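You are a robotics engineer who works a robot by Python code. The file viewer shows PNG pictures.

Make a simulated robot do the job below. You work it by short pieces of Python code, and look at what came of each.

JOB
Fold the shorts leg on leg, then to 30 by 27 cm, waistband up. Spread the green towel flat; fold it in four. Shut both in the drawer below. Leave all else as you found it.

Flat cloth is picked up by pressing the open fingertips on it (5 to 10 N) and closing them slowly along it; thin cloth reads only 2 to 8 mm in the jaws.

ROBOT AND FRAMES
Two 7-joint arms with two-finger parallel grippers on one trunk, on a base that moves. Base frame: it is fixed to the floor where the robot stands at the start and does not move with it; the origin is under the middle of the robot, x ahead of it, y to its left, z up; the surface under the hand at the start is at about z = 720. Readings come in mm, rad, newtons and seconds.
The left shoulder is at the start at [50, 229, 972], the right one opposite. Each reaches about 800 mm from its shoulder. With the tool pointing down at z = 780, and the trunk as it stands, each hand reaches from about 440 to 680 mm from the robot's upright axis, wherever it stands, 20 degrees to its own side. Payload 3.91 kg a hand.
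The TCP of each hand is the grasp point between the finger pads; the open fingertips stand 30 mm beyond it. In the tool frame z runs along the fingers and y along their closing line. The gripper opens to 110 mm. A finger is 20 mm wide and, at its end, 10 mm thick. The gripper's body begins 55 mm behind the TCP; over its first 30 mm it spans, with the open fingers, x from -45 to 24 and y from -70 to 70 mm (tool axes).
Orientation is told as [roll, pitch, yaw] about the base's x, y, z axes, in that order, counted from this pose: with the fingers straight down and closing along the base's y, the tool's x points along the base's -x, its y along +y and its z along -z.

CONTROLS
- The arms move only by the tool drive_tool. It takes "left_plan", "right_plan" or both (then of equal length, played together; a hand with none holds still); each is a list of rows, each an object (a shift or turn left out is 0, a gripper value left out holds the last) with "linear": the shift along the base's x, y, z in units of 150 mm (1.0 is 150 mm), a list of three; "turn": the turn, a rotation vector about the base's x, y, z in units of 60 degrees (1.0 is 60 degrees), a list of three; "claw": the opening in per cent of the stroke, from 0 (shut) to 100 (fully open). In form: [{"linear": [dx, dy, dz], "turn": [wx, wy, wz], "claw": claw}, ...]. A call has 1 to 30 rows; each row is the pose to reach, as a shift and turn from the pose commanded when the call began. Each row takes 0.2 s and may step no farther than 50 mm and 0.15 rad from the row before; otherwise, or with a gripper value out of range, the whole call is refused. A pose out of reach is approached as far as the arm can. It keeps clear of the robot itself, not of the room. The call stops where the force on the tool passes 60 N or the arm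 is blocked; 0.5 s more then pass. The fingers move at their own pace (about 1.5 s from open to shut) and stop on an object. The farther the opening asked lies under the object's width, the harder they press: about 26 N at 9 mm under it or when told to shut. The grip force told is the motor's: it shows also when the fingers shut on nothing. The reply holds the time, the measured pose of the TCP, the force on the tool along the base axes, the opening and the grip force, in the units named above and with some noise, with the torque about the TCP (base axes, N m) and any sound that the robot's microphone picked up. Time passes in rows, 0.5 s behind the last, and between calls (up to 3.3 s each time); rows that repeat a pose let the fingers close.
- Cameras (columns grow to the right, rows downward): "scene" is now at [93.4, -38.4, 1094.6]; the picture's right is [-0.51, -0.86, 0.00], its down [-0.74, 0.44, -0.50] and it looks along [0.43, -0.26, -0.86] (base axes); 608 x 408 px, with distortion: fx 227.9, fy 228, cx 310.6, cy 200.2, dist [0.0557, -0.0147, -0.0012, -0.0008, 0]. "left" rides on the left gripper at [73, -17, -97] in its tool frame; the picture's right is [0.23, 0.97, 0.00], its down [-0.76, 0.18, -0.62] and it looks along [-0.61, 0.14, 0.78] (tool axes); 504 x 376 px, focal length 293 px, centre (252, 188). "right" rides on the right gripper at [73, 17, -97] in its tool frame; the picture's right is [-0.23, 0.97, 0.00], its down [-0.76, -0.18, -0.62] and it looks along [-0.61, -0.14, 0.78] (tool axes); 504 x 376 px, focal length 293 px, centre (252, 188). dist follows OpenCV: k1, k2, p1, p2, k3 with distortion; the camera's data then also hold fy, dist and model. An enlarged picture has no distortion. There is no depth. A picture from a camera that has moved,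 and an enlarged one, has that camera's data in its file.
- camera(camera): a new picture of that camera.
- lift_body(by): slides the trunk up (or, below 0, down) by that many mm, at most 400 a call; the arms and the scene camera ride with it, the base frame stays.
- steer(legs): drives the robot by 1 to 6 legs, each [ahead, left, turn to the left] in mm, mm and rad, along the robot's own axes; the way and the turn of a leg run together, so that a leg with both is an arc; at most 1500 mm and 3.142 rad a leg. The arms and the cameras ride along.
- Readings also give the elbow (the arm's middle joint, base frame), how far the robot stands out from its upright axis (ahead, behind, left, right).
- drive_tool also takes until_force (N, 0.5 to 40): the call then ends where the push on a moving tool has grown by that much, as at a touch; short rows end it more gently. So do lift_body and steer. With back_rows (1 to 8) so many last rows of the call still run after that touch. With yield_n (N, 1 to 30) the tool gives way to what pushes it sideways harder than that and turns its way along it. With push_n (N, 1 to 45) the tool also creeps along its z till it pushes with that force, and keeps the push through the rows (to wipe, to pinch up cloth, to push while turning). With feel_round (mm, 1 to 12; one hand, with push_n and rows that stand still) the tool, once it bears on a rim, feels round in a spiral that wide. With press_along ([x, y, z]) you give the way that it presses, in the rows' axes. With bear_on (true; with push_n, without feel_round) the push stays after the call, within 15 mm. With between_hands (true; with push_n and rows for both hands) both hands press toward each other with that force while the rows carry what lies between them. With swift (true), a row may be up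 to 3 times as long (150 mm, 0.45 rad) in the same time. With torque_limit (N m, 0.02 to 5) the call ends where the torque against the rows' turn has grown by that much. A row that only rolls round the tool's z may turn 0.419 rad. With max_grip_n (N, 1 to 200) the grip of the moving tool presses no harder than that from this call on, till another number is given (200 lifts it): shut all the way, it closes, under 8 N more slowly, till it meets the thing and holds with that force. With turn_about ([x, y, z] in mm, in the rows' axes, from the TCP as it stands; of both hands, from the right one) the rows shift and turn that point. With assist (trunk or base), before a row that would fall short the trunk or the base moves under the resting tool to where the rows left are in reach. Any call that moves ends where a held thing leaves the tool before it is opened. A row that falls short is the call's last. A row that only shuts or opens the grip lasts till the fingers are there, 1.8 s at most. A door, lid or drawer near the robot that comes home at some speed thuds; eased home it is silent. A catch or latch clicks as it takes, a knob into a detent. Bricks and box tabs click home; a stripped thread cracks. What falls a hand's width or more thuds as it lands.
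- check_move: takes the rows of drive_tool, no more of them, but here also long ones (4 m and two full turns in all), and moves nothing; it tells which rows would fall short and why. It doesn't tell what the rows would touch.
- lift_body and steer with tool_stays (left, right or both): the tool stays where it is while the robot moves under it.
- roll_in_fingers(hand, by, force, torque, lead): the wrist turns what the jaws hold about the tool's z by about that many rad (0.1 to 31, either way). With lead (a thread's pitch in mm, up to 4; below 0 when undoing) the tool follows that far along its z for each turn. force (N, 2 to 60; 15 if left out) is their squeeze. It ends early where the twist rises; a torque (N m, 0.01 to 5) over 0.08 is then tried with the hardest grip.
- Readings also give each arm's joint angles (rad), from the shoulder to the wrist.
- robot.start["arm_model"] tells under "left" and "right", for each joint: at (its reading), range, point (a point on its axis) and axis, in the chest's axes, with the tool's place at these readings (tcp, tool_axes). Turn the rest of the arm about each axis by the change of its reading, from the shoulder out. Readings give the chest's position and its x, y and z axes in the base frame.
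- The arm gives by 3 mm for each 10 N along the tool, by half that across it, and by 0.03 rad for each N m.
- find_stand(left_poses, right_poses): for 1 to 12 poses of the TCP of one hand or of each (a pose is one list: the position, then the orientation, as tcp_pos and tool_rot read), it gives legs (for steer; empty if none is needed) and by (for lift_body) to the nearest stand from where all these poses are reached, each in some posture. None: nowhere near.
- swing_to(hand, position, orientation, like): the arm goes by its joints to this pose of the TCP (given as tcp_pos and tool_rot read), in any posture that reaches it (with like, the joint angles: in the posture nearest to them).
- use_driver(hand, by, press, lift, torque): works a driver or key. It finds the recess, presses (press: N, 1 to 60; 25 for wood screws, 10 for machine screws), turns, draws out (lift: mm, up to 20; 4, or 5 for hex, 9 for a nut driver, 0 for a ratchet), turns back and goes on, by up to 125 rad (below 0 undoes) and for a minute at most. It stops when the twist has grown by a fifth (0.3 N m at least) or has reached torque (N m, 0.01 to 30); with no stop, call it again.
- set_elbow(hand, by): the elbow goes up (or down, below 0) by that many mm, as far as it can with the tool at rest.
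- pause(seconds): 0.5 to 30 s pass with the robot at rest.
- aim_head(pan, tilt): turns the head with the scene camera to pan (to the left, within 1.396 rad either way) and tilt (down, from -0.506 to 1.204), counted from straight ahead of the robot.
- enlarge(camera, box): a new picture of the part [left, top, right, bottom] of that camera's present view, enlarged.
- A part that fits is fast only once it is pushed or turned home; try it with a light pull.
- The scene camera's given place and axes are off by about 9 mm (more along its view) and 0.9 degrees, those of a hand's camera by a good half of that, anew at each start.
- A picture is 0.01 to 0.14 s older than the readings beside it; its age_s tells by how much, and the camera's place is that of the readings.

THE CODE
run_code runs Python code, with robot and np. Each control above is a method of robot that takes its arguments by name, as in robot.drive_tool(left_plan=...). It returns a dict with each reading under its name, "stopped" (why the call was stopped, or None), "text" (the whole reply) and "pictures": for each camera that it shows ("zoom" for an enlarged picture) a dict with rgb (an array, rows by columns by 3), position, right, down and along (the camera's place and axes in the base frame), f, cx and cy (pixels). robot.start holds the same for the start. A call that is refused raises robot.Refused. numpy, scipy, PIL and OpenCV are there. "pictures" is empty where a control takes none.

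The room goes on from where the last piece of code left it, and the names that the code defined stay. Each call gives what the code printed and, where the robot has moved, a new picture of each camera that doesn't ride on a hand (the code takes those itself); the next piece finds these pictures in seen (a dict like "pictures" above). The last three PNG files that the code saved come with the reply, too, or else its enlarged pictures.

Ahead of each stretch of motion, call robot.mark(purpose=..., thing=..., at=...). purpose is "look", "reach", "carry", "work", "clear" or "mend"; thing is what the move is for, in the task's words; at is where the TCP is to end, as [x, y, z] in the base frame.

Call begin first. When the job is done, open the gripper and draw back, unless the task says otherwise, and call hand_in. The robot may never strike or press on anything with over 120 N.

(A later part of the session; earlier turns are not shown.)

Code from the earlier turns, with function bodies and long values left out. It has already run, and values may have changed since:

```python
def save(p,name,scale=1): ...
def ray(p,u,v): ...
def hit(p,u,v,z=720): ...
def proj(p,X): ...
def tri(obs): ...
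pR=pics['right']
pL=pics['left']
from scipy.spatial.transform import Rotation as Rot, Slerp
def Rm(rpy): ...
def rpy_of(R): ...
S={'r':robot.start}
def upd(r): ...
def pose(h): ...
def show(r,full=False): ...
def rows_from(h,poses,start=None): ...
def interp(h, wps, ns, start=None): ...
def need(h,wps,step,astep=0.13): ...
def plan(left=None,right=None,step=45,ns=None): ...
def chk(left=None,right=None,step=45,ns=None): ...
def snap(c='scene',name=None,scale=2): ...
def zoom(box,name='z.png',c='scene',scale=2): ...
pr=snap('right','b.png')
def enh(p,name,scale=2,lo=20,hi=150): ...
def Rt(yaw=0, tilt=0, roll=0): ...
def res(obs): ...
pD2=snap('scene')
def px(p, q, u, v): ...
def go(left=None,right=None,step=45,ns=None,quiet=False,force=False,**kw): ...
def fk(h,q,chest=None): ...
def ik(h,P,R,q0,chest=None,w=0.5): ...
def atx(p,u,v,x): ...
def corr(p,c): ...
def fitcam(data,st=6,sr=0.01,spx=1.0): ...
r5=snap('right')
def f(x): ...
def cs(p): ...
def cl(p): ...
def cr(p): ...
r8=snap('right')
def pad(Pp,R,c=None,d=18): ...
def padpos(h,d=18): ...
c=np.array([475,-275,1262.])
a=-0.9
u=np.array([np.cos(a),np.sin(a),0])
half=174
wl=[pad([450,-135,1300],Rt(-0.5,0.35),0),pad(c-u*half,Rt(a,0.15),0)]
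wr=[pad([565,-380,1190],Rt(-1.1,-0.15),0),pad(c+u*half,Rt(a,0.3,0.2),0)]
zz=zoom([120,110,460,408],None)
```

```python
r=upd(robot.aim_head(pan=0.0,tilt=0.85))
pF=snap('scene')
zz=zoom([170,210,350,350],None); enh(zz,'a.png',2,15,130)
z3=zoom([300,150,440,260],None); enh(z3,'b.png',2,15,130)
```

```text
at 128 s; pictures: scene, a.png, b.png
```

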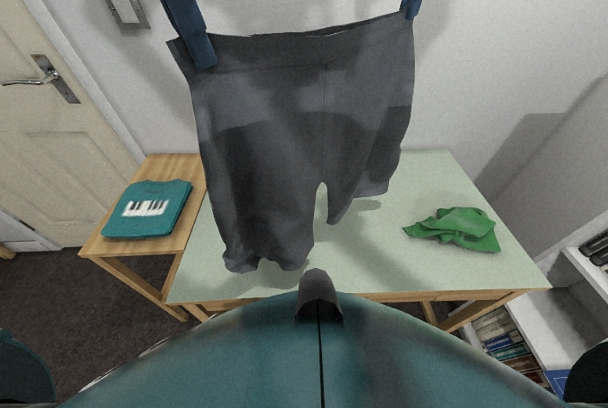

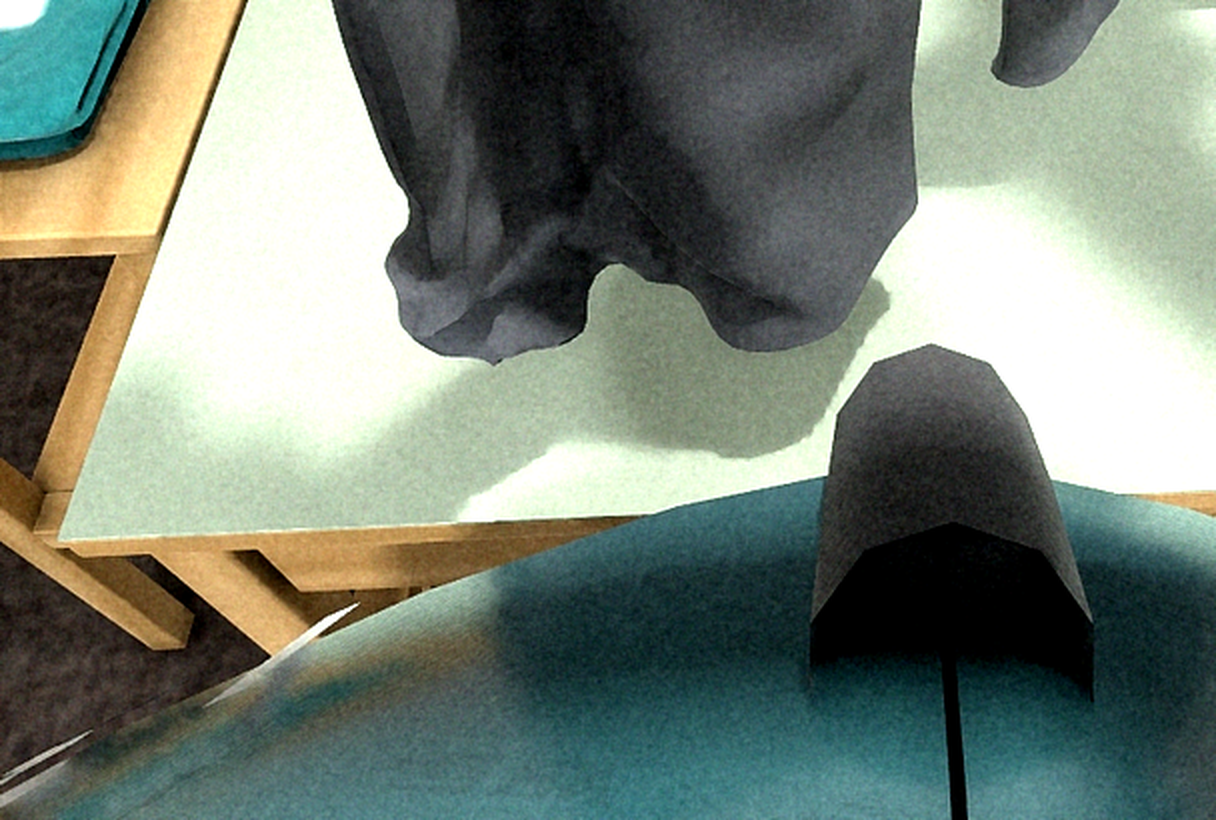

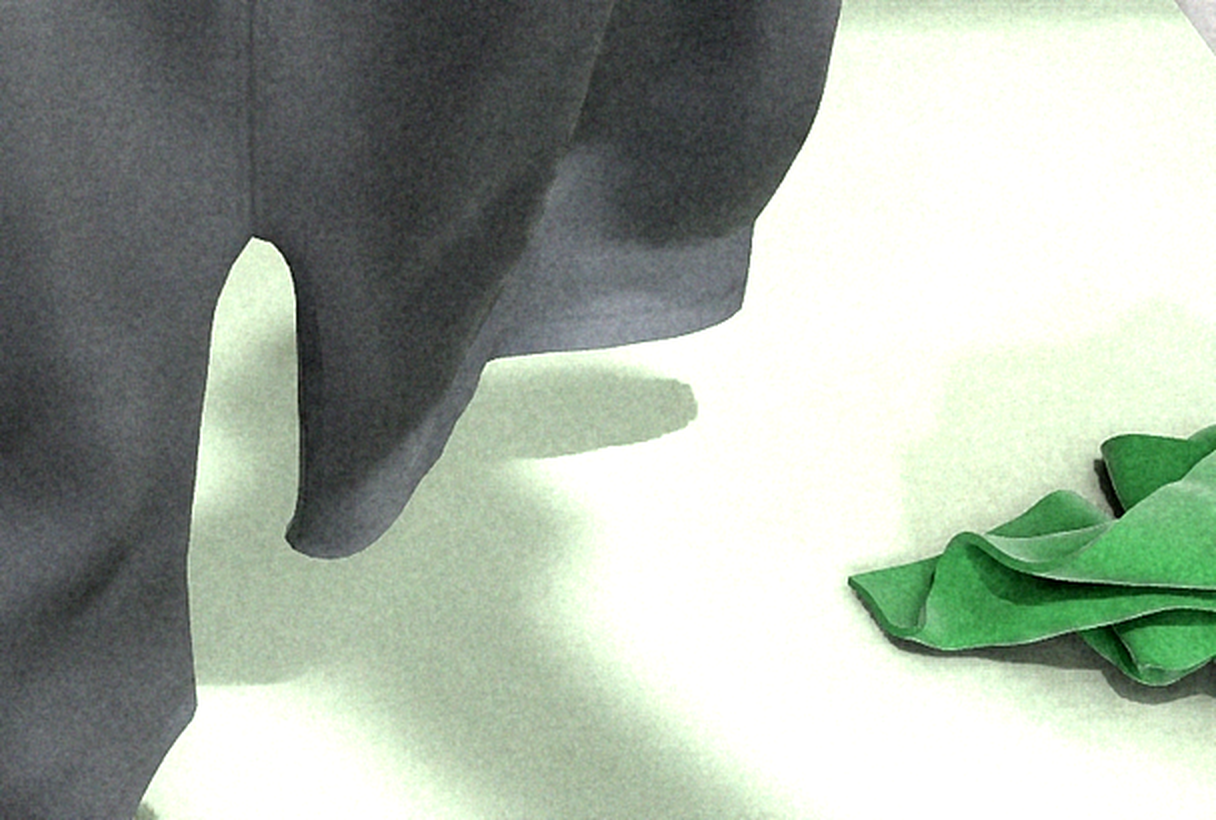

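```python
l8=snap('left'); enh(l8,'a.png',2.4,3,140)
r8=snap('right'); enh(r8,'b.png',2.4,3,140)
A=padpos('left');B=padpos('right'); n=np.cross(B-A,[0,0,1]); n/=np.linalg.norm(n); uu=(B-A)/np.linalg.norm(B-A)
def onpl(p,u,v):
    d=ray(p,u,v);o=np.array(p['position']);X=o+d*((A-o)@n)/(d@n); return np.round([(X-A)@uu,X[2]])
for nme,(u_,v_) in dict(W2=(166,41),W1=(414,12),crotch=(323,181),hemin=(313,245),hem=(290,271),H2=(228,270),hemin1=(331,224),H1=(388,190),hip=(202,150)).items(): print(nme,onpl(cs(pF),u_,v_))
```

```text
W2 [ -30. 1269.]
W1 [ 352. 1254.]
crotch [177. 981.]
hemin [154. 730.]
hem [ 66. 671.]
H2 [-80. 871.]
hemin1 [222. 780.]
H1 [497. 753.]
hip [ -38. 1156.]
at 128 s; pictures: a.png, b.png
```

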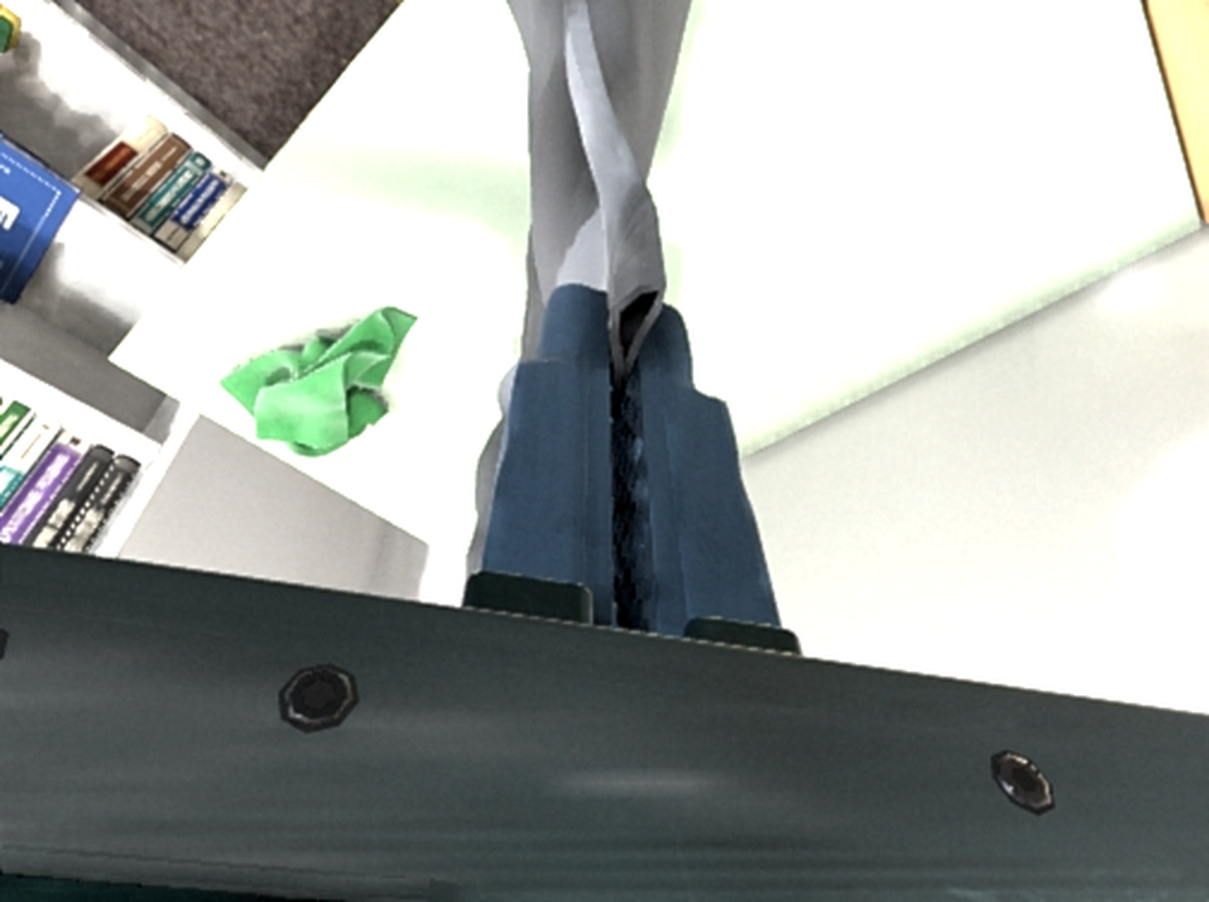

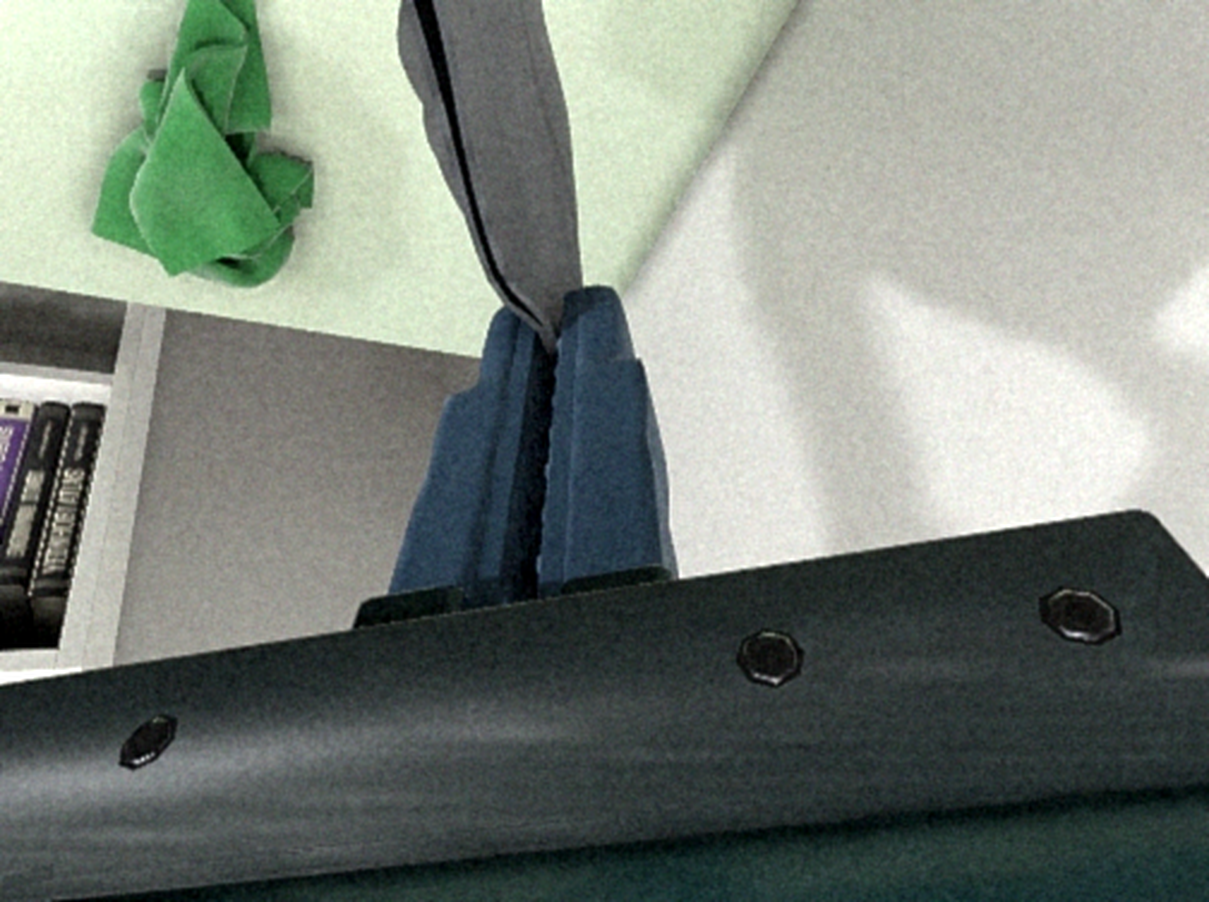

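```python
print('edge', [hit(cr(pR),u/2,v/2,719.3).round() for u,v in [(0,345),(500,208),(1007,80)]],[hit(cr(pr),u/2,v/2,719.3).round() for u,v in [(0,372),(500,238),(1007,107)]])
print('edgeL', [hit(cl(pL),u/2,v/2,719.3).round() for u,v in [(30,3),(500,97),(1007,200),(1000,432),(945,490)]])
print('scene',[hit(cs(pF),u,v,719.3).round() for u,v in [(166,302),(552,287),(402,229),(500,251),(450,150)]])
dv=np.array([-0.10,0.995,0]); uv=np.array([0.995,0.10,0])
Ne=np.array([385,10,719.3]); 
def NF(s,h):
    N=Ne+(s-545)*dv+[0,0,h]; return N,N+348*uv
N,F=NF(0,548); print(N,F)
off=np.array([115,-250,0])
wl=[pad(N-off,Rt(0.1,0.0),0)]; wr=[pad(F-off,Rt(0.1,0.8),0)]
chk(left=wl,right=wr)
```

```text
edge [array([ 333., -613.,  719.]), array([ 323., -369.,  719.]), array([ 319., -187.,  719.])] [array([ 345., -877.,  719.]), array([ 334., -623.,  719.]), array([ 328., -436.,  719.])]
edgeL [array([ 322., -161.,  719.]), array([316., -67., 719.]), array([310.,  55., 719.]), array([375., 111., 719.]), array([403., 113., 719.])]
scene [array([305., 112., 719.]), array([ 351., -890.,  719.]), array([ 531., -548.,  719.]), array([ 456., -815.,  719.]), array([ 962., -873.,  719.])]
[ 439.5   -532.275 1267.3  ] [ 785.76  -497.475 1267.3  ]
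every row is in reach
at 128 s; pictures: scene
```

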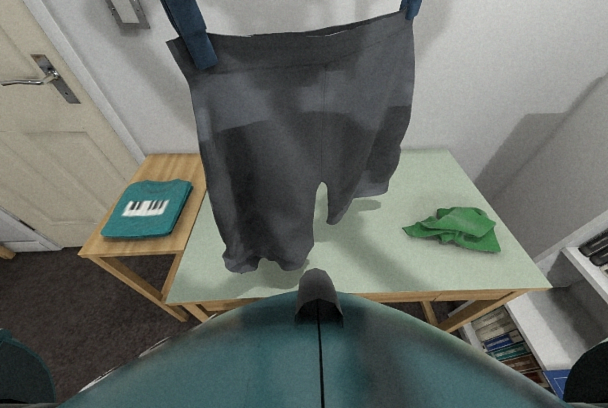

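```python
robot.mark(purpose="carry",thing="shorts",at=[440,-532,1285])
Nm=np.array([335,-205,1265.]);am=-0.4;um=np.array([np.cos(am),np.sin(am),0])
wl=[pad(Nm,Rt(am,0.08),0),pad(N-off,Rt(0.1,0.0),0)]; wr=[pad(Nm+346*um,Rt(am,0.55,0.1),0),pad(F-off,Rt(0.1,0.8),0)]
go(left=wl,right=wr,ns=[6,6])
r=upd(robot.steer(legs=[[115,-250,0]])); show(r); print(r['stands out'])
pF=snap('scene','a.png')
```

```text
t 131.2 stopped: None
  left [ 326.7 -282.6 1285.1] [ 0.    -0.004  0.101] F [8.7, 1.0, -1.6] open 3.3 g 26.1 elb [ 259.    2. 1406.]
  right [ 655.4 -248.8 1279.6] [-0.009 -0.791  0.112] F [-8.5, 0.0, -1.0] open 3.0 g 26.0 elb [ 315. -467. 1338.]
  base [-1.6, -254.5, -0.006] chest [-0.1, -250.4, 1177.2]
  > left joints allow a turn about the tool's z of: [3.665, -1.92]
  > right joints allow a turn about the tool's z of: [2.094, -3.665]
t 134.2 stopped: None
  left [ 441.  -537.8 1285.5] [ 0.    -0.005  0.108] F [8.9, 1.2, -1.4] open 3.3 g 25.6 elb [ 372. -254. 1406.]
  right [ 769.8 -501.5 1280. ] [-0.009 -0.79   0.119] F [-9.2, -0.3, -0.8] open 3.0 g 26.2 elb [ 431. -722. 1337.]
  base [117.4, -505.7, 0.005] chest [114.0, -508.1, 1177.3]
[680.0, 300.0, 310.0, 300.0]
at 134 s; pictures: scene, a.png
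```

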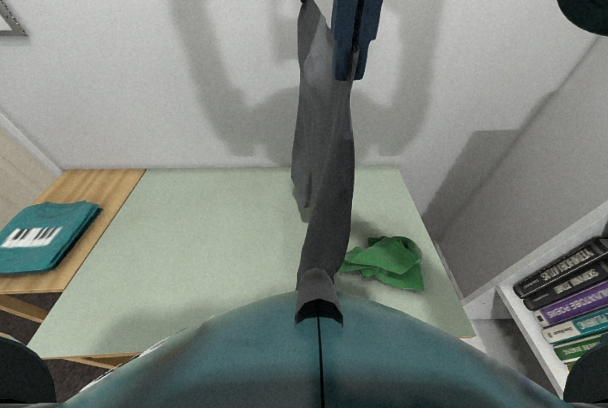

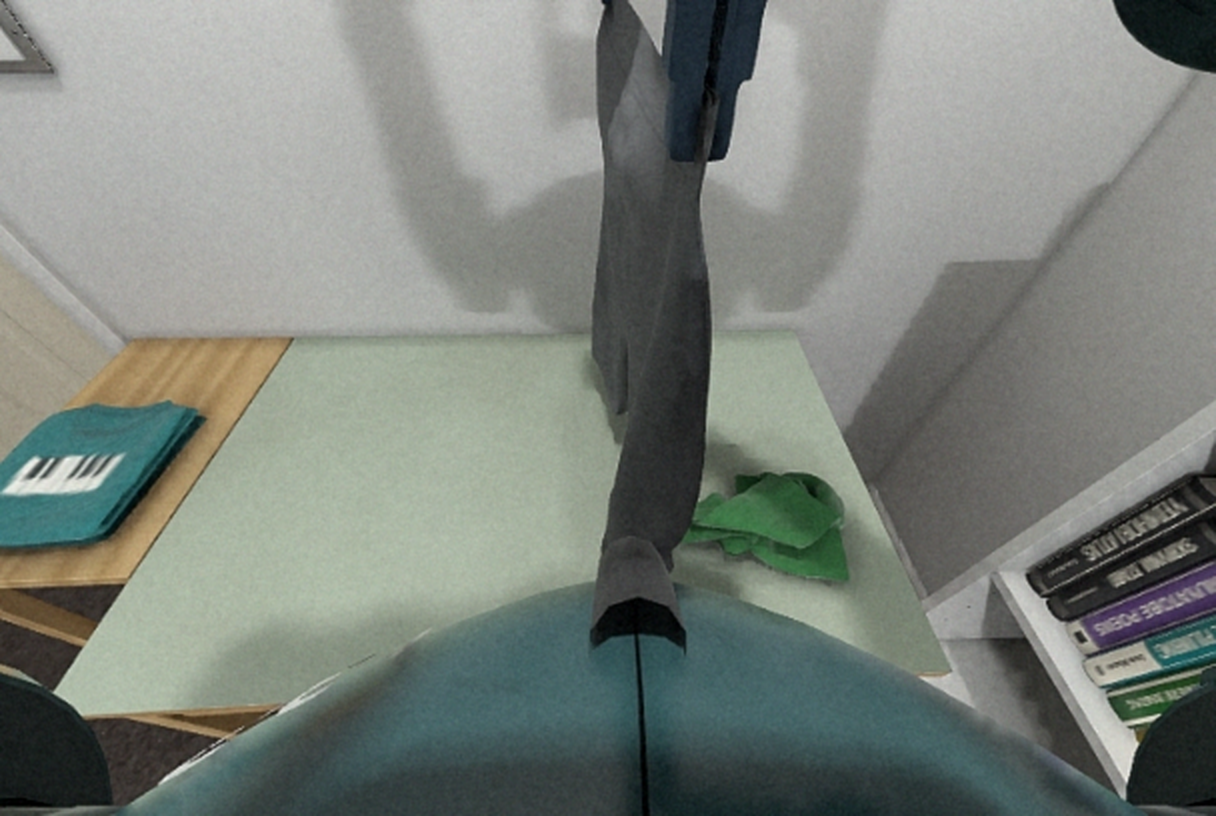

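```python
def NF(s,h,sep=339):
    N=Ne+(s-545)*dv+[0,0,h]; return N,N+sep*uv
def laywp(lst):
    wl=[];wr=[]
    for s_,h_,rl,tr,rr in lst:
        N,F=NF(s_,h_); wl.append(pad(N,Rt(0.1,0.0,rl),0)); wr.append(pad(F,Rt(0.1,tr,rr),0))
    return wl,wr
robot.mark(purpose="work",thing="shorts",at=[412,-255,1010])
wl,wr=laywp([(55,515,-0.05,0.78,0),(165,405,-0.15,0.72,0),(275,280,-0.25,0.7,0)])
go(left=wl,right=wr,ns=[3,5,6])
pF=snap('scene','a.png')
```

```text
Traceback (most recent call last):
  File "code60", line 11, in <module>
    go(left=wl,right=wr,ns=[3,5,6])
    ~~^^^^^^^^^^^^^^^^^^^^^^^^^^^^^
  File "code25", line 7, in go
    if 'every row is in reach' not in t: raise RuntimeError(t)
                                         ^^^^^^^^^^^^^^^^^^^^^
RuntimeError: right hand would fall short: row 8, 9, 10, 11, 12, 13, 14 (row 8: joint 2 at its end (1 is at the shoulder); short by 26.0 mm and 0.017 rad; no clear posture reaches the last pose from here; it does with the base 141.0 mm ahead and 141.0 to the left; with assist the robot looks for a place from which the rows are in reach)
at 135 s; pictures: scene
```

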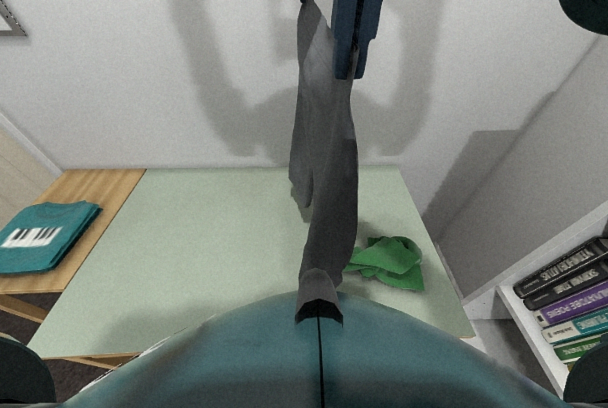

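```python
# body depth by dry runs only
ch=np.array(S['r']['chest position'])
for dz in (-150,-250,-350):
    wp=[(ch+[330,100,dz+60],Rt(0,0),None),(ch+[260,30,dz],Rt(0.6,-0.9),None)]+[(ch+[x,0,dz],Rt(0.6,-1.1),None) for x in range(240,40,-20)]
    P_=interp('left',wp,[4,4]+[1]*10)
    print(dz,robot.check_move(left_plan=rows_from('left',P_))['text'][:260])
def reach(h,Pp,R,base,zc,q0=None):
    # base=(x,y,heading); returns IK error with the pad at Pp
    Rb=Rot.from_euler('z',base[2]).as_matrix(); C=np.array(S['r']['chest axes']).T
    Pl=C@Rb.T@(np.array(Pp)-R[:,2]*18-[base[0],base[1],zc]); Rl=C@Rb.T@R
    q,e=ik(h,Pl,Rl,np.array(q0 if q0 is not None else [1.4,0.4,-1.4,1.3,1.4,-1.2,1.0]),chest=[0,0,0],w=0.3)
    return round(e,1),q.round(2)
for base in [(117,-160,0),(117,-170,0.2),(100,-190,0.35)]:
    for tr,rr in [(0.7,0),(0.7,0.3)]:
        print(base,tr,rr,reach('right',[722,44,738],Rt(0.1,tr,rr),base,980))
```

```text
-150 left hand would fall short: row 13, 14, 15, 16, 17, 18 (row 13: the arm would meet the robot's body; short by 6.0 mm and 0.0 rad; no clear posture reaches the last pose from here; it does with the base -100.0 mm ahead and 0.0 to the left and the trunk moved by
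-250 left hand would fall short: row 15, 16, 17, 18 (row 15: the arm would meet the robot's body; short by 23.0 mm and 0.0 rad; no clear posture reaches the last pose from here; it does with the base -100.0 mm ahead and 0.0 to the left; with assist the robot looks 
-350 left hand would fall short: row 15, 16, 17, 18 (row 15: the arm would meet the robot's body; short by 23.0 mm and 0.0 rad; no clear posture reaches the last pose from here; it does with the base -100.0 mm ahead and 0.0 to the left; with assist the robot looks 
(117, -160, 0) 0.7 0 (np.float64(13.9), array([ 1.37, -0.4 , -1.57,  0.73,  0.74, -1.13,  1.2 ]))
(117, -160, 0) 0.7 0.3 (np.float64(0.0), array([ 1.39, -0.26, -1.61,  0.87,  0.91, -0.87,  1.14]))
(117, -170, 0.2) 0.7 0 (np.float64(0.0), array([ 1.46, -0.19, -1.71,  0.9 ,  0.86, -1.21,  1.38]))
(117, -170, 0.2) 0.7 0.3 (np.float64(0.0), array([ 1.37,  0.03, -1.57,  1.15,  0.78, -0.99,  1.32]))
(100, -190, 0.35) 0.7 0 (np.float64(0.0), array([ 1.46, -0.04, -1.69,  0.95,  0.85, -1.24,  1.42]))
(100, -190, 0.35) 0.7 0.3 (np.float64(0.0), array([ 1.37,  0.18, -1.54,  1.2 ,  0.76, -1.02,  1.37]))
at 138 s; pictures: scene
```

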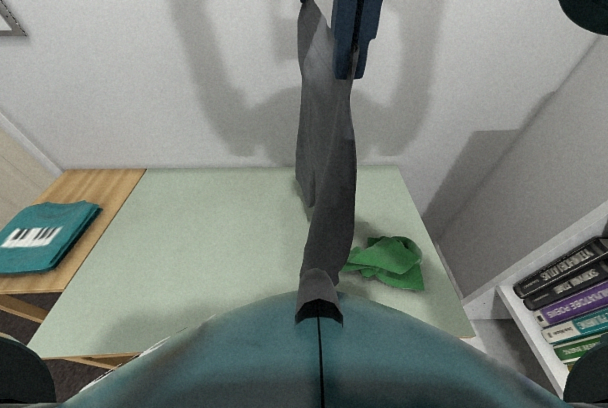

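```python
def base(): return np.array(S['r']['robot x, y, heading'],float)
def leg_to(x,y,hd):
    b=base(); d=Rot.from_euler('z',-b[2]).as_matrix()[:2,:2]@np.array([x-b[0],y-b[1]]); return [float(d[0]),float(d[1]),float(hd-b[2])]
wl,wr=laywp([(55,515,-0.05,0.78,0.1),(160,405,-0.1,0.75,0.35)])
go(left=wl,right=wr,ns=[3,5])
pF=snap('scene','a.png')
r=upd(robot.steer(legs=[leg_to(110,-345,0.25)],tool_stays='both')); show(r)
pF=snap('scene','b.png')
```

```text
t 144.1 stopped: None
  left [ 423.1 -371.8 1142.1] [-0.097 -0.005  0.101] F [1.9, 0.4, -0.8] open 3.3 g 26.2 elb [ 341.  -64. 1312.]
  right [ 749.6 -347.4 1135.7] [ 0.351 -0.75   0.103] F [-2.5, 1.4, -1.3] open 3.0 g 25.8 elb [ 457. -667. 1253.]
  base [117.5, -505.9, 0.005] chest [114.2, -508.6, 1176.8]
  > left joints allow a turn about the tool's z of: [4.712, -2.094]
  > right joints allow a turn about the tool's z of: [2.094, -3.84]
t 148.9 stopped: None
  left [ 424.3 -373.3 1142.3] [-0.098 -0.003  0.094] F [1.8, 0.3, -0.8] open 3.3 g 25.7 elb [ 339.  -66. 1344.]
  right [ 750.1 -350.8 1136.5] [ 0.344 -0.749  0.101] F [-2.3, 0.9, -1.6] open 3.0 g 25.5 elb [ 465. -674. 1269.]
  base [86.8, -349.7, 0.239] chest [87.8, -349.0, 1176.9]
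at 149 s; pictures: scene, a.png, b.png
```

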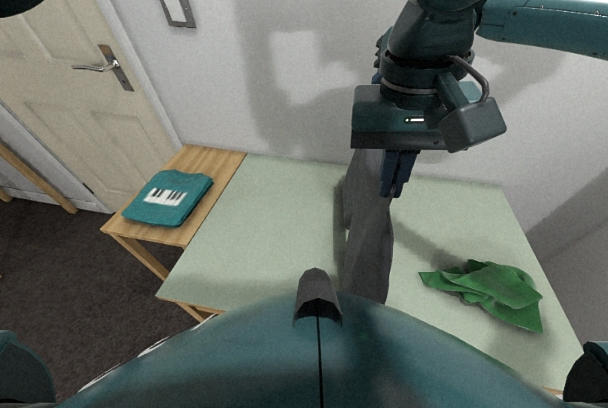

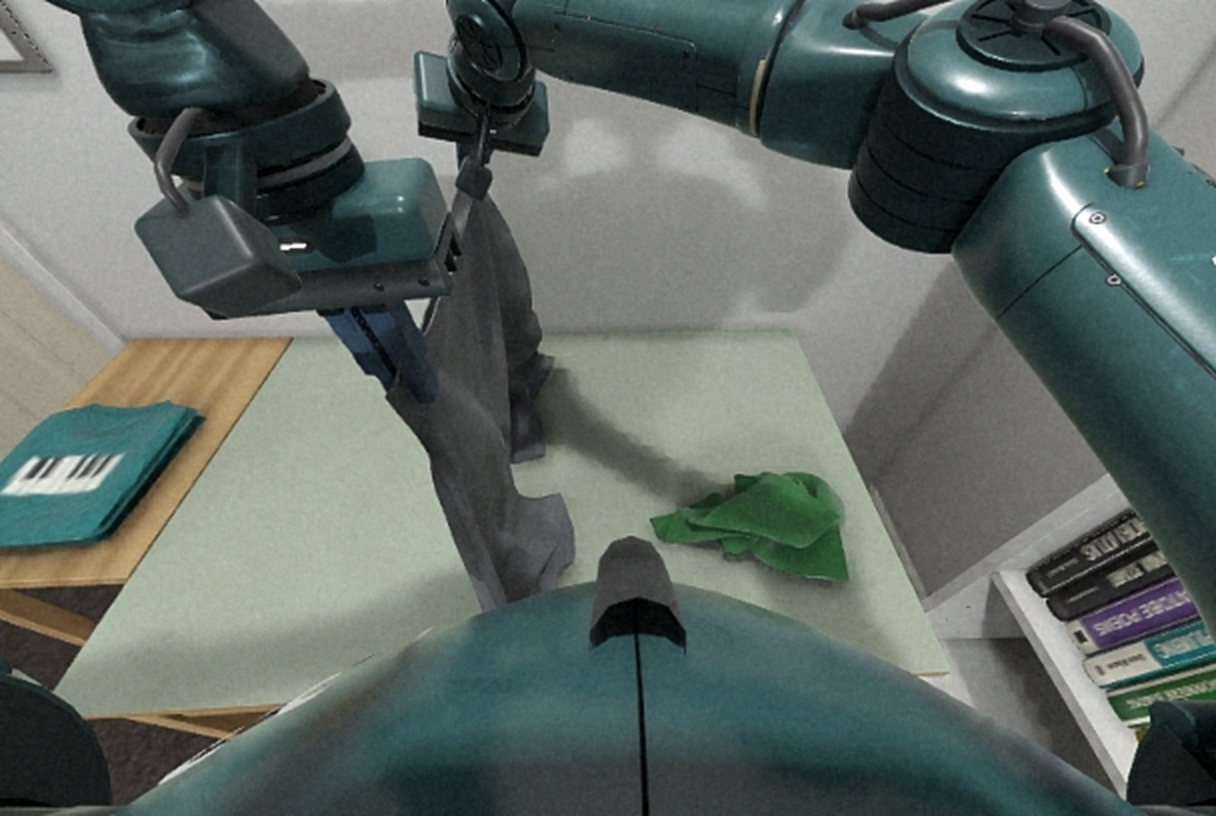

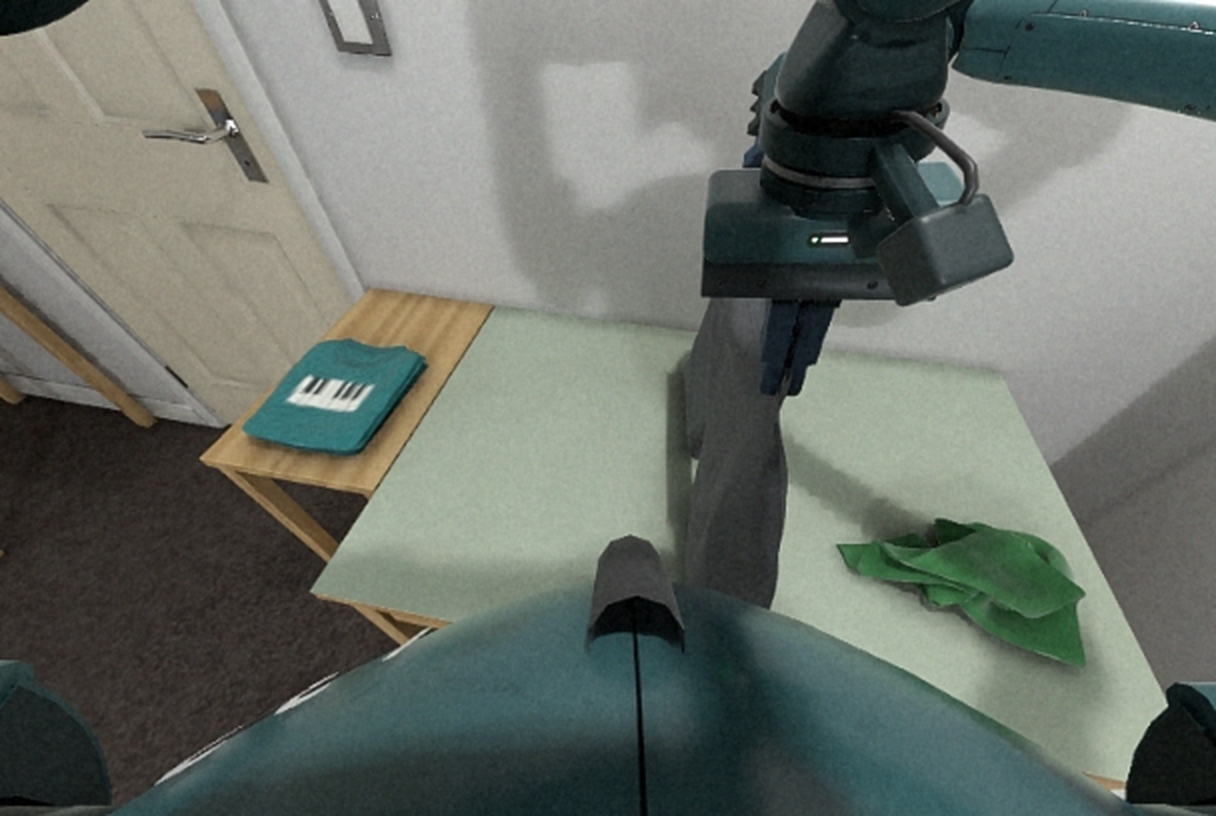

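```python
print('ankle',hit(cr(r5),345/2.4,240/2.4,90).round(),[hit(cr(r5),40/2.4,285/2.4,z).round() for z in (400,450,500,550)])
print('leg foot',hit(cs(pD2),212,343,0).round(), hit(cs(pD2),152,287,690).round(), hit(cs(pD2),130,287,690).round())
wl,wr=laywp([(280,300,-0.2,0.72,0.3),(385,195,-0.3,0.7,0.3)])
go(left=wl,right=wr,ns=[5,5])
pF=snap('scene','a.png')
```

```text
ankle [ -33. -407.   90.] [array([-362., -391.,  400.]), array([-315., -390.,  450.]), array([-269., -388.,  500.]), array([-222., -386.,  550.])]
leg foot [377. 162.   0.] [306.  59. 690.] [306. 100. 690.]
t 152.2 stopped: None
  left [ 399.6 -143.7  931.8] [-0.295 -0.004  0.099] F [2.5, 0.4, -0.3] open 3.3 g 26.1 elb [ 240.  150. 1214.]
  right [ 725.9 -121.1  926.8] [ 0.295 -0.705  0.107] F [-3.1, 0.4, -0.9] open 3.0 g 25.9 elb [ 477. -441. 1154.]
  base [86.7, -349.7, 0.239] chest [87.5, -349.1, 1177.0]
  > left joints allow a turn about the tool's z of: [4.014, -1.92]
  > right joints allow a turn about the tool's z of: [2.443, -4.363]
at 152 s; pictures: scene, a.png
```

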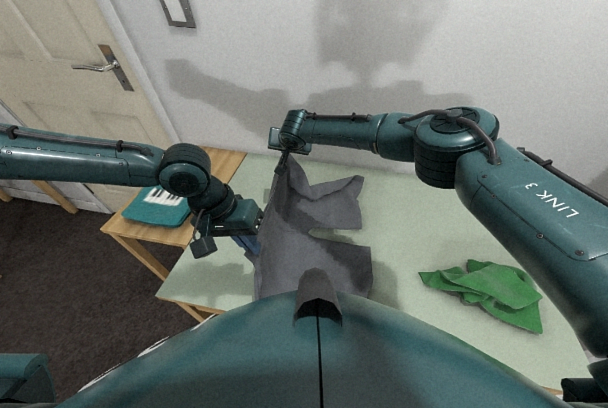

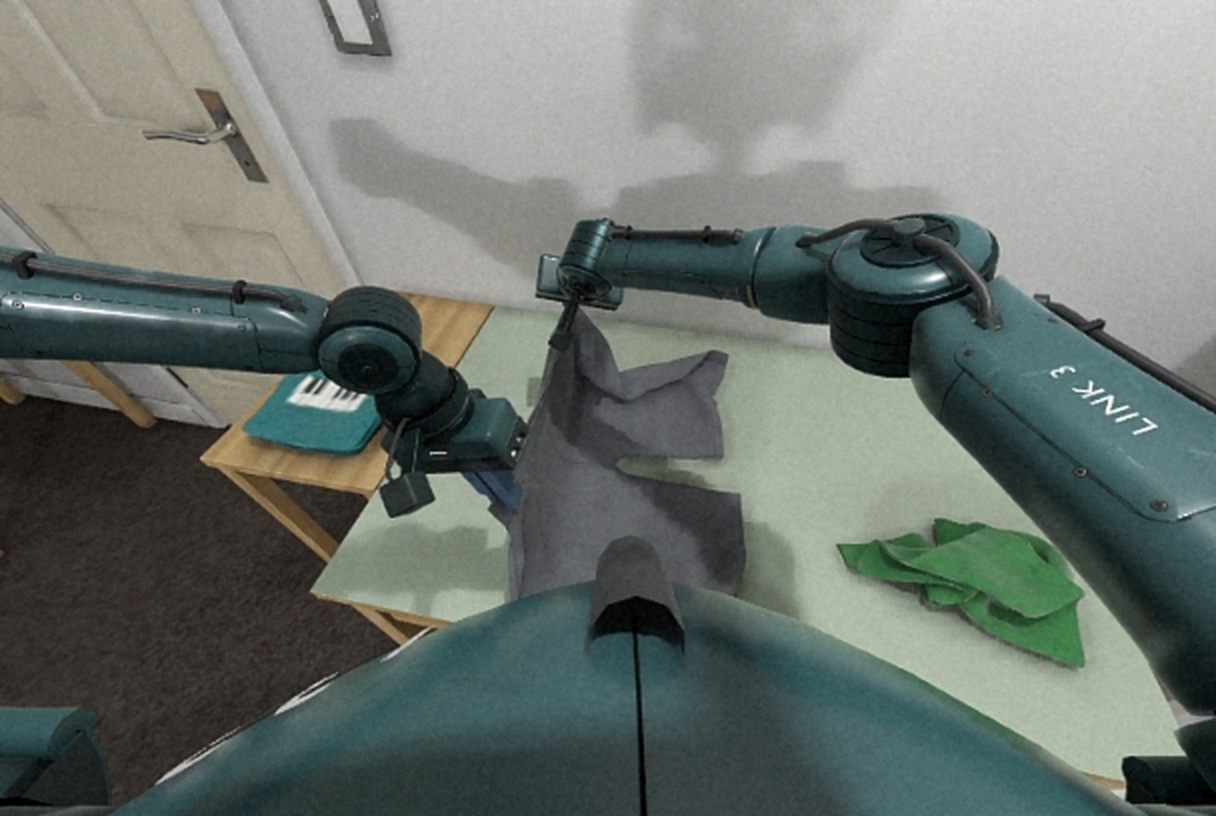

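```python
pc=cs(pF)
for nme,(u_,v_) in dict(in1=(722,457),in2=(740,495),H1=(727,352),crotch=(617,462),hem2=(740,580)).items(): print(nme,hit(pc,u_/2,v_/2,725).round())
zz=zoom([250,140,400,310],None); enh(zz,'b.png',2,15,150)
```

```text
in1 [ 639. -381.  725.]
in2 [ 576. -414.  725.]
H1 [ 896. -365.  725.]
crotch [ 587. -219.  725.]
hem2 [ 447. -422.  725.]
at 153 s; pictures: b.png
```

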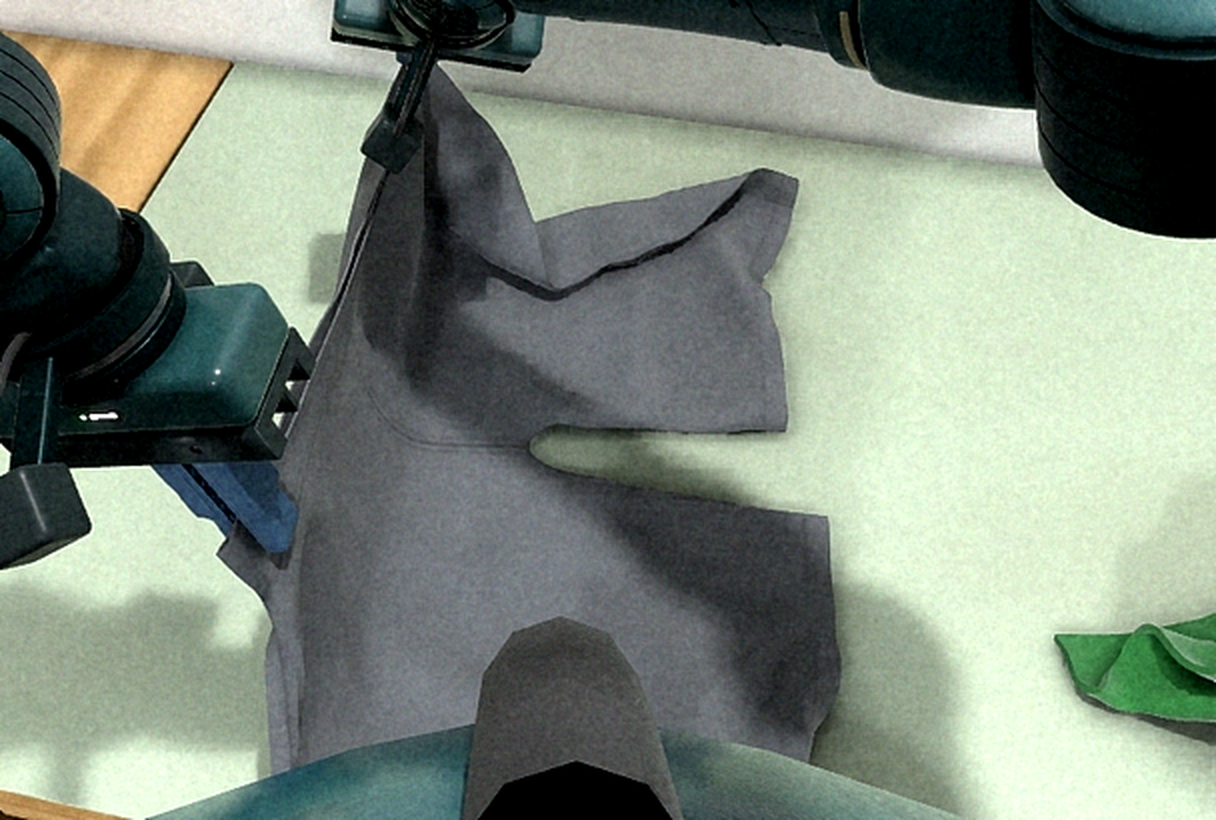

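```python
for b_ in [(100,-160,0.27),(105,-140,0.27)]:
    print(reach('right',[719,80,738],Rt(0.1,0.65,0.05),b_,1010), reach('left',[400,-149,914],Rt(0.1,0,-0.3),b_,1010))
r=upd(robot.steer(legs=[leg_to(105,-150,0.26)],tool_stays='both')); show(r)
r=upd(robot.lift_body(by=-165,tool_stays='both')); show(r)
wl,wr=laywp([(490,105,-0.4,0.68,0.15),(560,42,-0.45,0.65,0.05),(585,22,-0.5,0.65,0.0)])
chk(left=wl,right=wr,ns=[4,4,2])
```

```text
(np.float64(0.0), array([ 1.41, -0.19, -1.7 ,  0.74,  0.91, -1.1 ,  1.31])) (np.float64(0.0), array([ 1.68,  0.23, -1.32,  2.01,  1.77, -1.47,  1.64]))
(np.float64(0.0), array([ 1.41, -0.09, -1.69,  0.91,  0.87, -1.15,  1.36])) (np.float64(0.0), array([ 1.69,  0.16, -1.33,  1.98,  1.75, -1.46,  1.68]))
t 162.2 stopped: stopped in leg 1: the robot was blocked (no touch is felt but through what it carries); the commanded pose is now the measured one
  left [ 402.4 -146.6  933.4] [-0.297  0.002  0.101] F [1.1, 0.2, -0.3] open 3.3 g 25.8 elb [ 354.  188. 1216.]
  right [ 726.8 -124.9  926.8] [ 0.297 -0.703  0.108] F [-1.5, 0.9, -0.6] open 3.0 g 26.4 elb [ 517. -448. 1189.]
  base [101.7, -208.3, 0.262] chest [100.7, -206.3, 1179.0]
  > the trunk leant on something, up to 35 N
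  > hardest press of base, trunk or arm so far: 35 N
  > stops so far: 1
  > stopped in leg 1: the robot was blocked (no touch is felt but through what it carries); the commanded pose is now the measured one
t 163.4 stopped: the arm was blocked (no touch is felt but through what it carries); the commanded pose is now the measured one
  left [ 403.1 -147.1  934.1] [-0.297  0.002  0.099] F [1.0, -0.1, -0.3] open 3.3 g 26.0 elb [ 352.  190. 1210.]
  right [ 726.9 -125.   927.5] [ 0.297 -0.704  0.106] F [-1.4, 0.9, -0.9] open 3.0 g 25.5 elb [ 516. -450. 1185.]
  base [101.7, -208.4, 0.262] chest [101.1, -206.9, 1164.3]
  > the trunk leant on something, up to 41 N
  > hardest press of base, trunk or arm so far: 35 N
  > stops so far: 2
  > stopped: the arm was blocked (no touch is felt but through what it carries); the commanded pose is now the measured one
right hand would fall short: row 7, 8, 9, 10 (row 7: joint 2 at its end (1 is at the shoulder); short by 12.0 mm and 0.017 rad; no clear posture reaches the last pose from here; it does with the base 100.0 mm ahead and 0.0 to the left and the trunk moved by -150.0; with assist the robot looks for a place from which the rows are in reach)
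at 164 s; hardest press of base, trunk or arm so far: 35 N; pictures: scene
```

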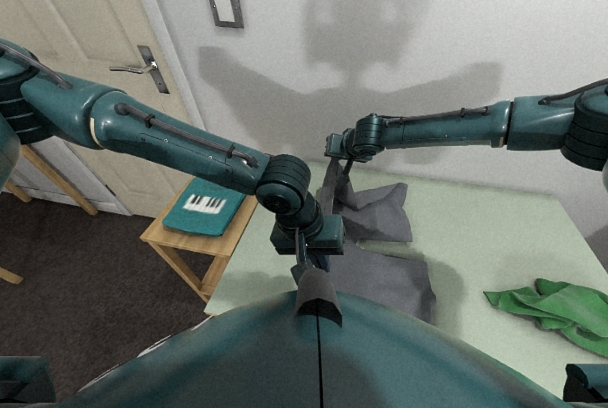

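```python
robot.mark(purpose="mend",thing="room between trunk and table",at=[403,-147,934])
b=base()
r=upd(robot.steer(legs=[leg_to(b[0]-55,b[1],b[2])],tool_stays='both')); show(r); print(r['stands out'])
ch=np.array(S['r']['chest position']); C=np.array(S['r']['chest axes']).T
pF=snap('scene','a.png')
```

```text
t 165.7 stopped: None
  left [ 403.3 -146.   932.8] [-0.297  0.004  0.101] F [1.1, 0.2, -0.5] open 3.3 g 25.8 elb [ 303.  182. 1199.]
  right [ 727.1 -123.3  926.4] [ 0.295 -0.702  0.108] F [-1.9, 0.7, -0.7] open 3.0 g 26.0 elb [ 464. -427. 1173.]
  base [46.8, -205.2, 0.258] chest [46.5, -206.0, 1164.5]
  > the trunk leant on something, up to 17 N
  > hardest press of base, trunk or arm so far: 35 N
  > stops so far: 2
[710.0, 300.0, 370.0, 400.0]
at 166 s; hardest press of base, trunk or arm so far: 35 N; pictures: scene, a.png
```

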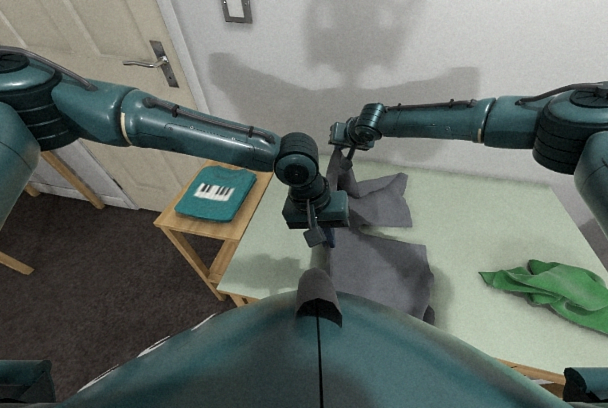

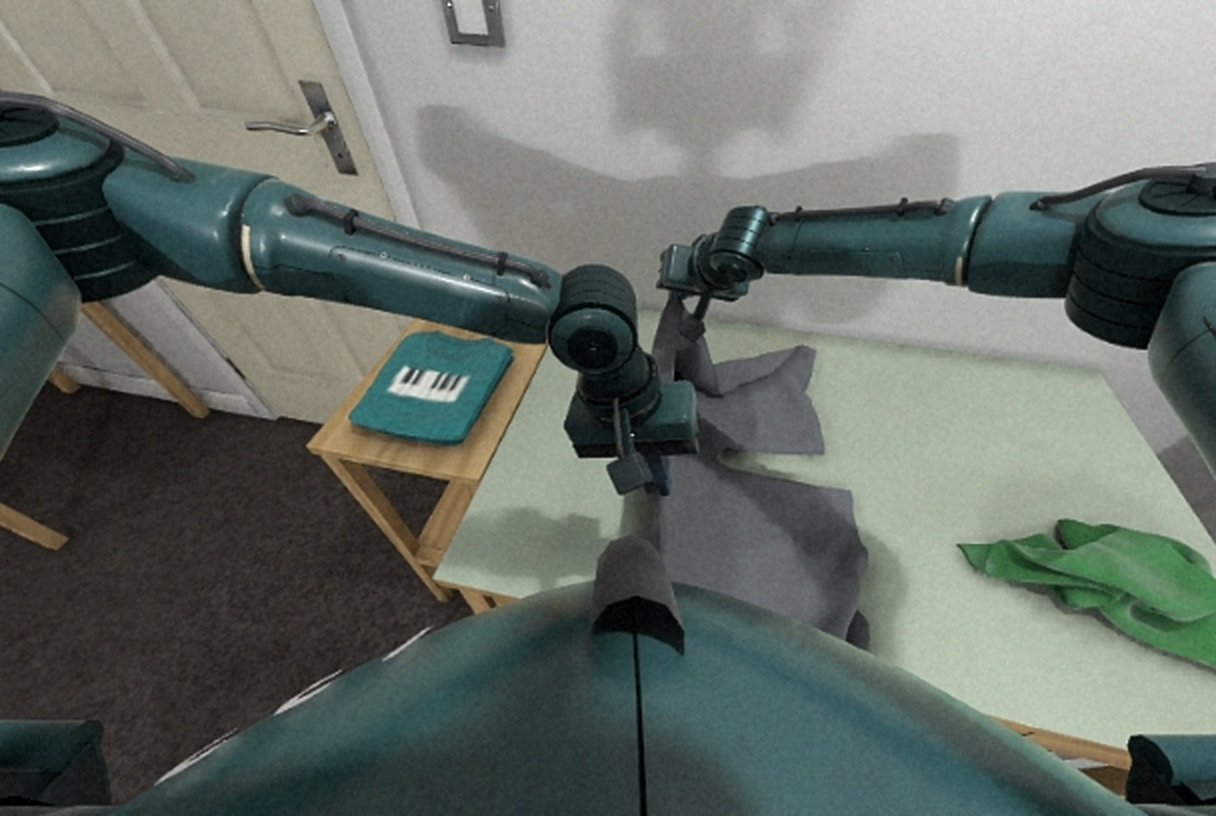

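```python
import re
hd=base()[2]
def probe(yy,dz,h='left'):
    wp=[(ch+C@[380,200 if h=='left' else -200,-300],Rt(hd,0),None),(ch+C@[330,yy,dz],Rt(hd,-0.55),None)]+[(ch+C@[x,yy,dz],Rt(hd,-0.55),None) for x in range(310,30,-15)]
    n0=6
    P_=interp(h,wp,[3,3]+[1]*(len(wp)-2))
    t=robot.check_move(**{h+'_plan':rows_from(h,P_)})['text']
    m=re.search(r'\(row (\d+): ([^;]*); short by ([\d.]+)',t)
    if not m: return t[:40]
    k=int(m.group(1))-n0-1
    return (310-15*k+float(m.group(3))-16, m.group(2)[:28])
for dz in (-380,-440,-500,-560):
    print(dz,[probe(yy,dz) for yy in (0,100,170,230)])
```

```text
-380 [(120.0, 'the arm would meet the robot'), (120.0, 'the arm would meet the robot'), (120.0, 'the arm would meet the robot'), 'every row is in reach']
-440 [(174.0, 'the arm would meet the robot'), (174.0, 'the arm would meet the robot'), (174.0, 'the arm would meet the robot'), 'every row is in reach']
-500 [(175.0, 'the arm would meet the robot'), (174.0, 'the arm would meet the robot'), (174.0, 'the arm would meet the robot'), (141.0, 'the arm would meet the robot')]
-560 [(175.0, 'the arm would meet the robot'), (174.0, 'the arm would meet the robot'), (174.0, 'the arm would meet the robot'), (163.0, 'the arm would meet the robot')]
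at 166 s; hardest press of base, trunk or arm so far: 35 N; pictures: scene
```

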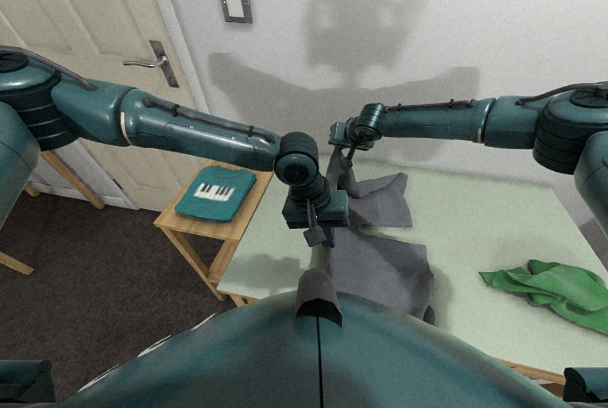

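```python
robot.mark(purpose="work",thing="shorts",at=[381,58,757])
r=upd(robot.lift_body(by=-175,tool_stays='both')); show(r)
assert r['stopped'] is None
r=upd(robot.steer(legs=[leg_to(95,-145,0.26)],tool_stays='both')); show(r)
assert r['stopped'] is None
wl,wr=laywp([(490,105,-0.4,0.68,0.15),(560,42,-0.45,0.65,0.05),(585,22,-0.5,0.65,0.0)])
chk(left=wl,right=wr,ns=[4,4,2])
```

```text
t 169.2 stopped: None
  left [ 403.4 -145.4  934.7] [-0.298  0.003  0.099] F [0.4, 0.1, -0.3] open 3.3 g 26.3 elb [ 277.  185. 1106.]
  right [ 726.3 -123.4  927. ] [ 0.297 -0.703  0.103] F [-0.8, 0.9, -0.6] open 3.0 g 26.2 elb [ 449. -441. 1080.]
  base [46.6, -205.2, 0.258] chest [46.0, -206.1, 990.1]
  > hardest press of base, trunk or arm so far: 35 N
  > stops so far: 2
t 171.6 stopped: None
  left [ 402.9 -145.5  933.5] [-0.298  0.005  0.101] F [0.6, 0.2, -0.2] open 3.3 g 25.6 elb [ 339.  205. 1122.]
  right [ 726.7 -123.2  926.2] [ 0.297 -0.7    0.105] F [-1.5, 0.9, -0.6] open 3.0 g 25.5 elb [ 478. -457. 1090.]
  base [96.5, -150.3, 0.262] chest [94.7, -146.0, 988.5]
  > hardest press of base, trunk or arm so far: 35 N
  > stops so far: 2
every row is in reach
at 172 s; hardest press of base, trunk or arm so far: 35 N; pictures: scene
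```

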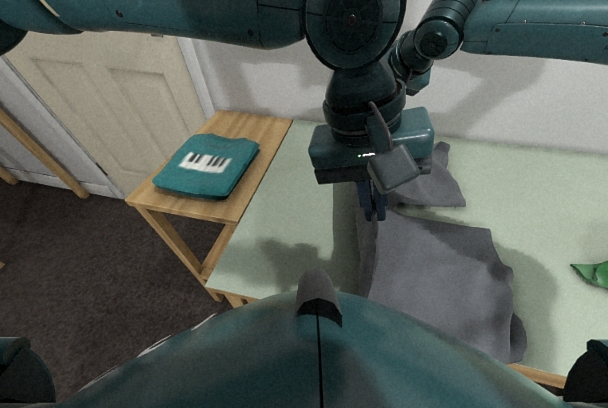

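```python
go(left=wl,right=wr,ns=[4,4,2])
r=upd(robot.aim_head(pan=-0.4,tilt=0.9))
pF=snap('scene','a.png')
```

```text
t 174.6 stopped: None
  left [380.5  58.5 757.6] [-0.501  0.002  0.103] F [1.8, -0.6, 0.8] open 3.3 g 26.4 elb [190. 380. 989.]
  right [706.6  82.3 756.3] [-0.004 -0.655  0.107] F [-1.5, -0.4, 2.4] open 3.3 g 26.2 elb [ 467. -192.  985.]
  base [96.6, -150.2, 0.262] chest [94.7, -145.7, 988.9]
  > left joints allow a turn about the tool's z of: [3.84, -2.094]
  > right joints allow a turn about the tool's z of: [1.745, -4.363]
  > hardest press of base, trunk or arm so far: 35 N
  > stops so far: 2
at 176 s; hardest press of base, trunk or arm so far: 35 N; pictures: scene, a.png
```

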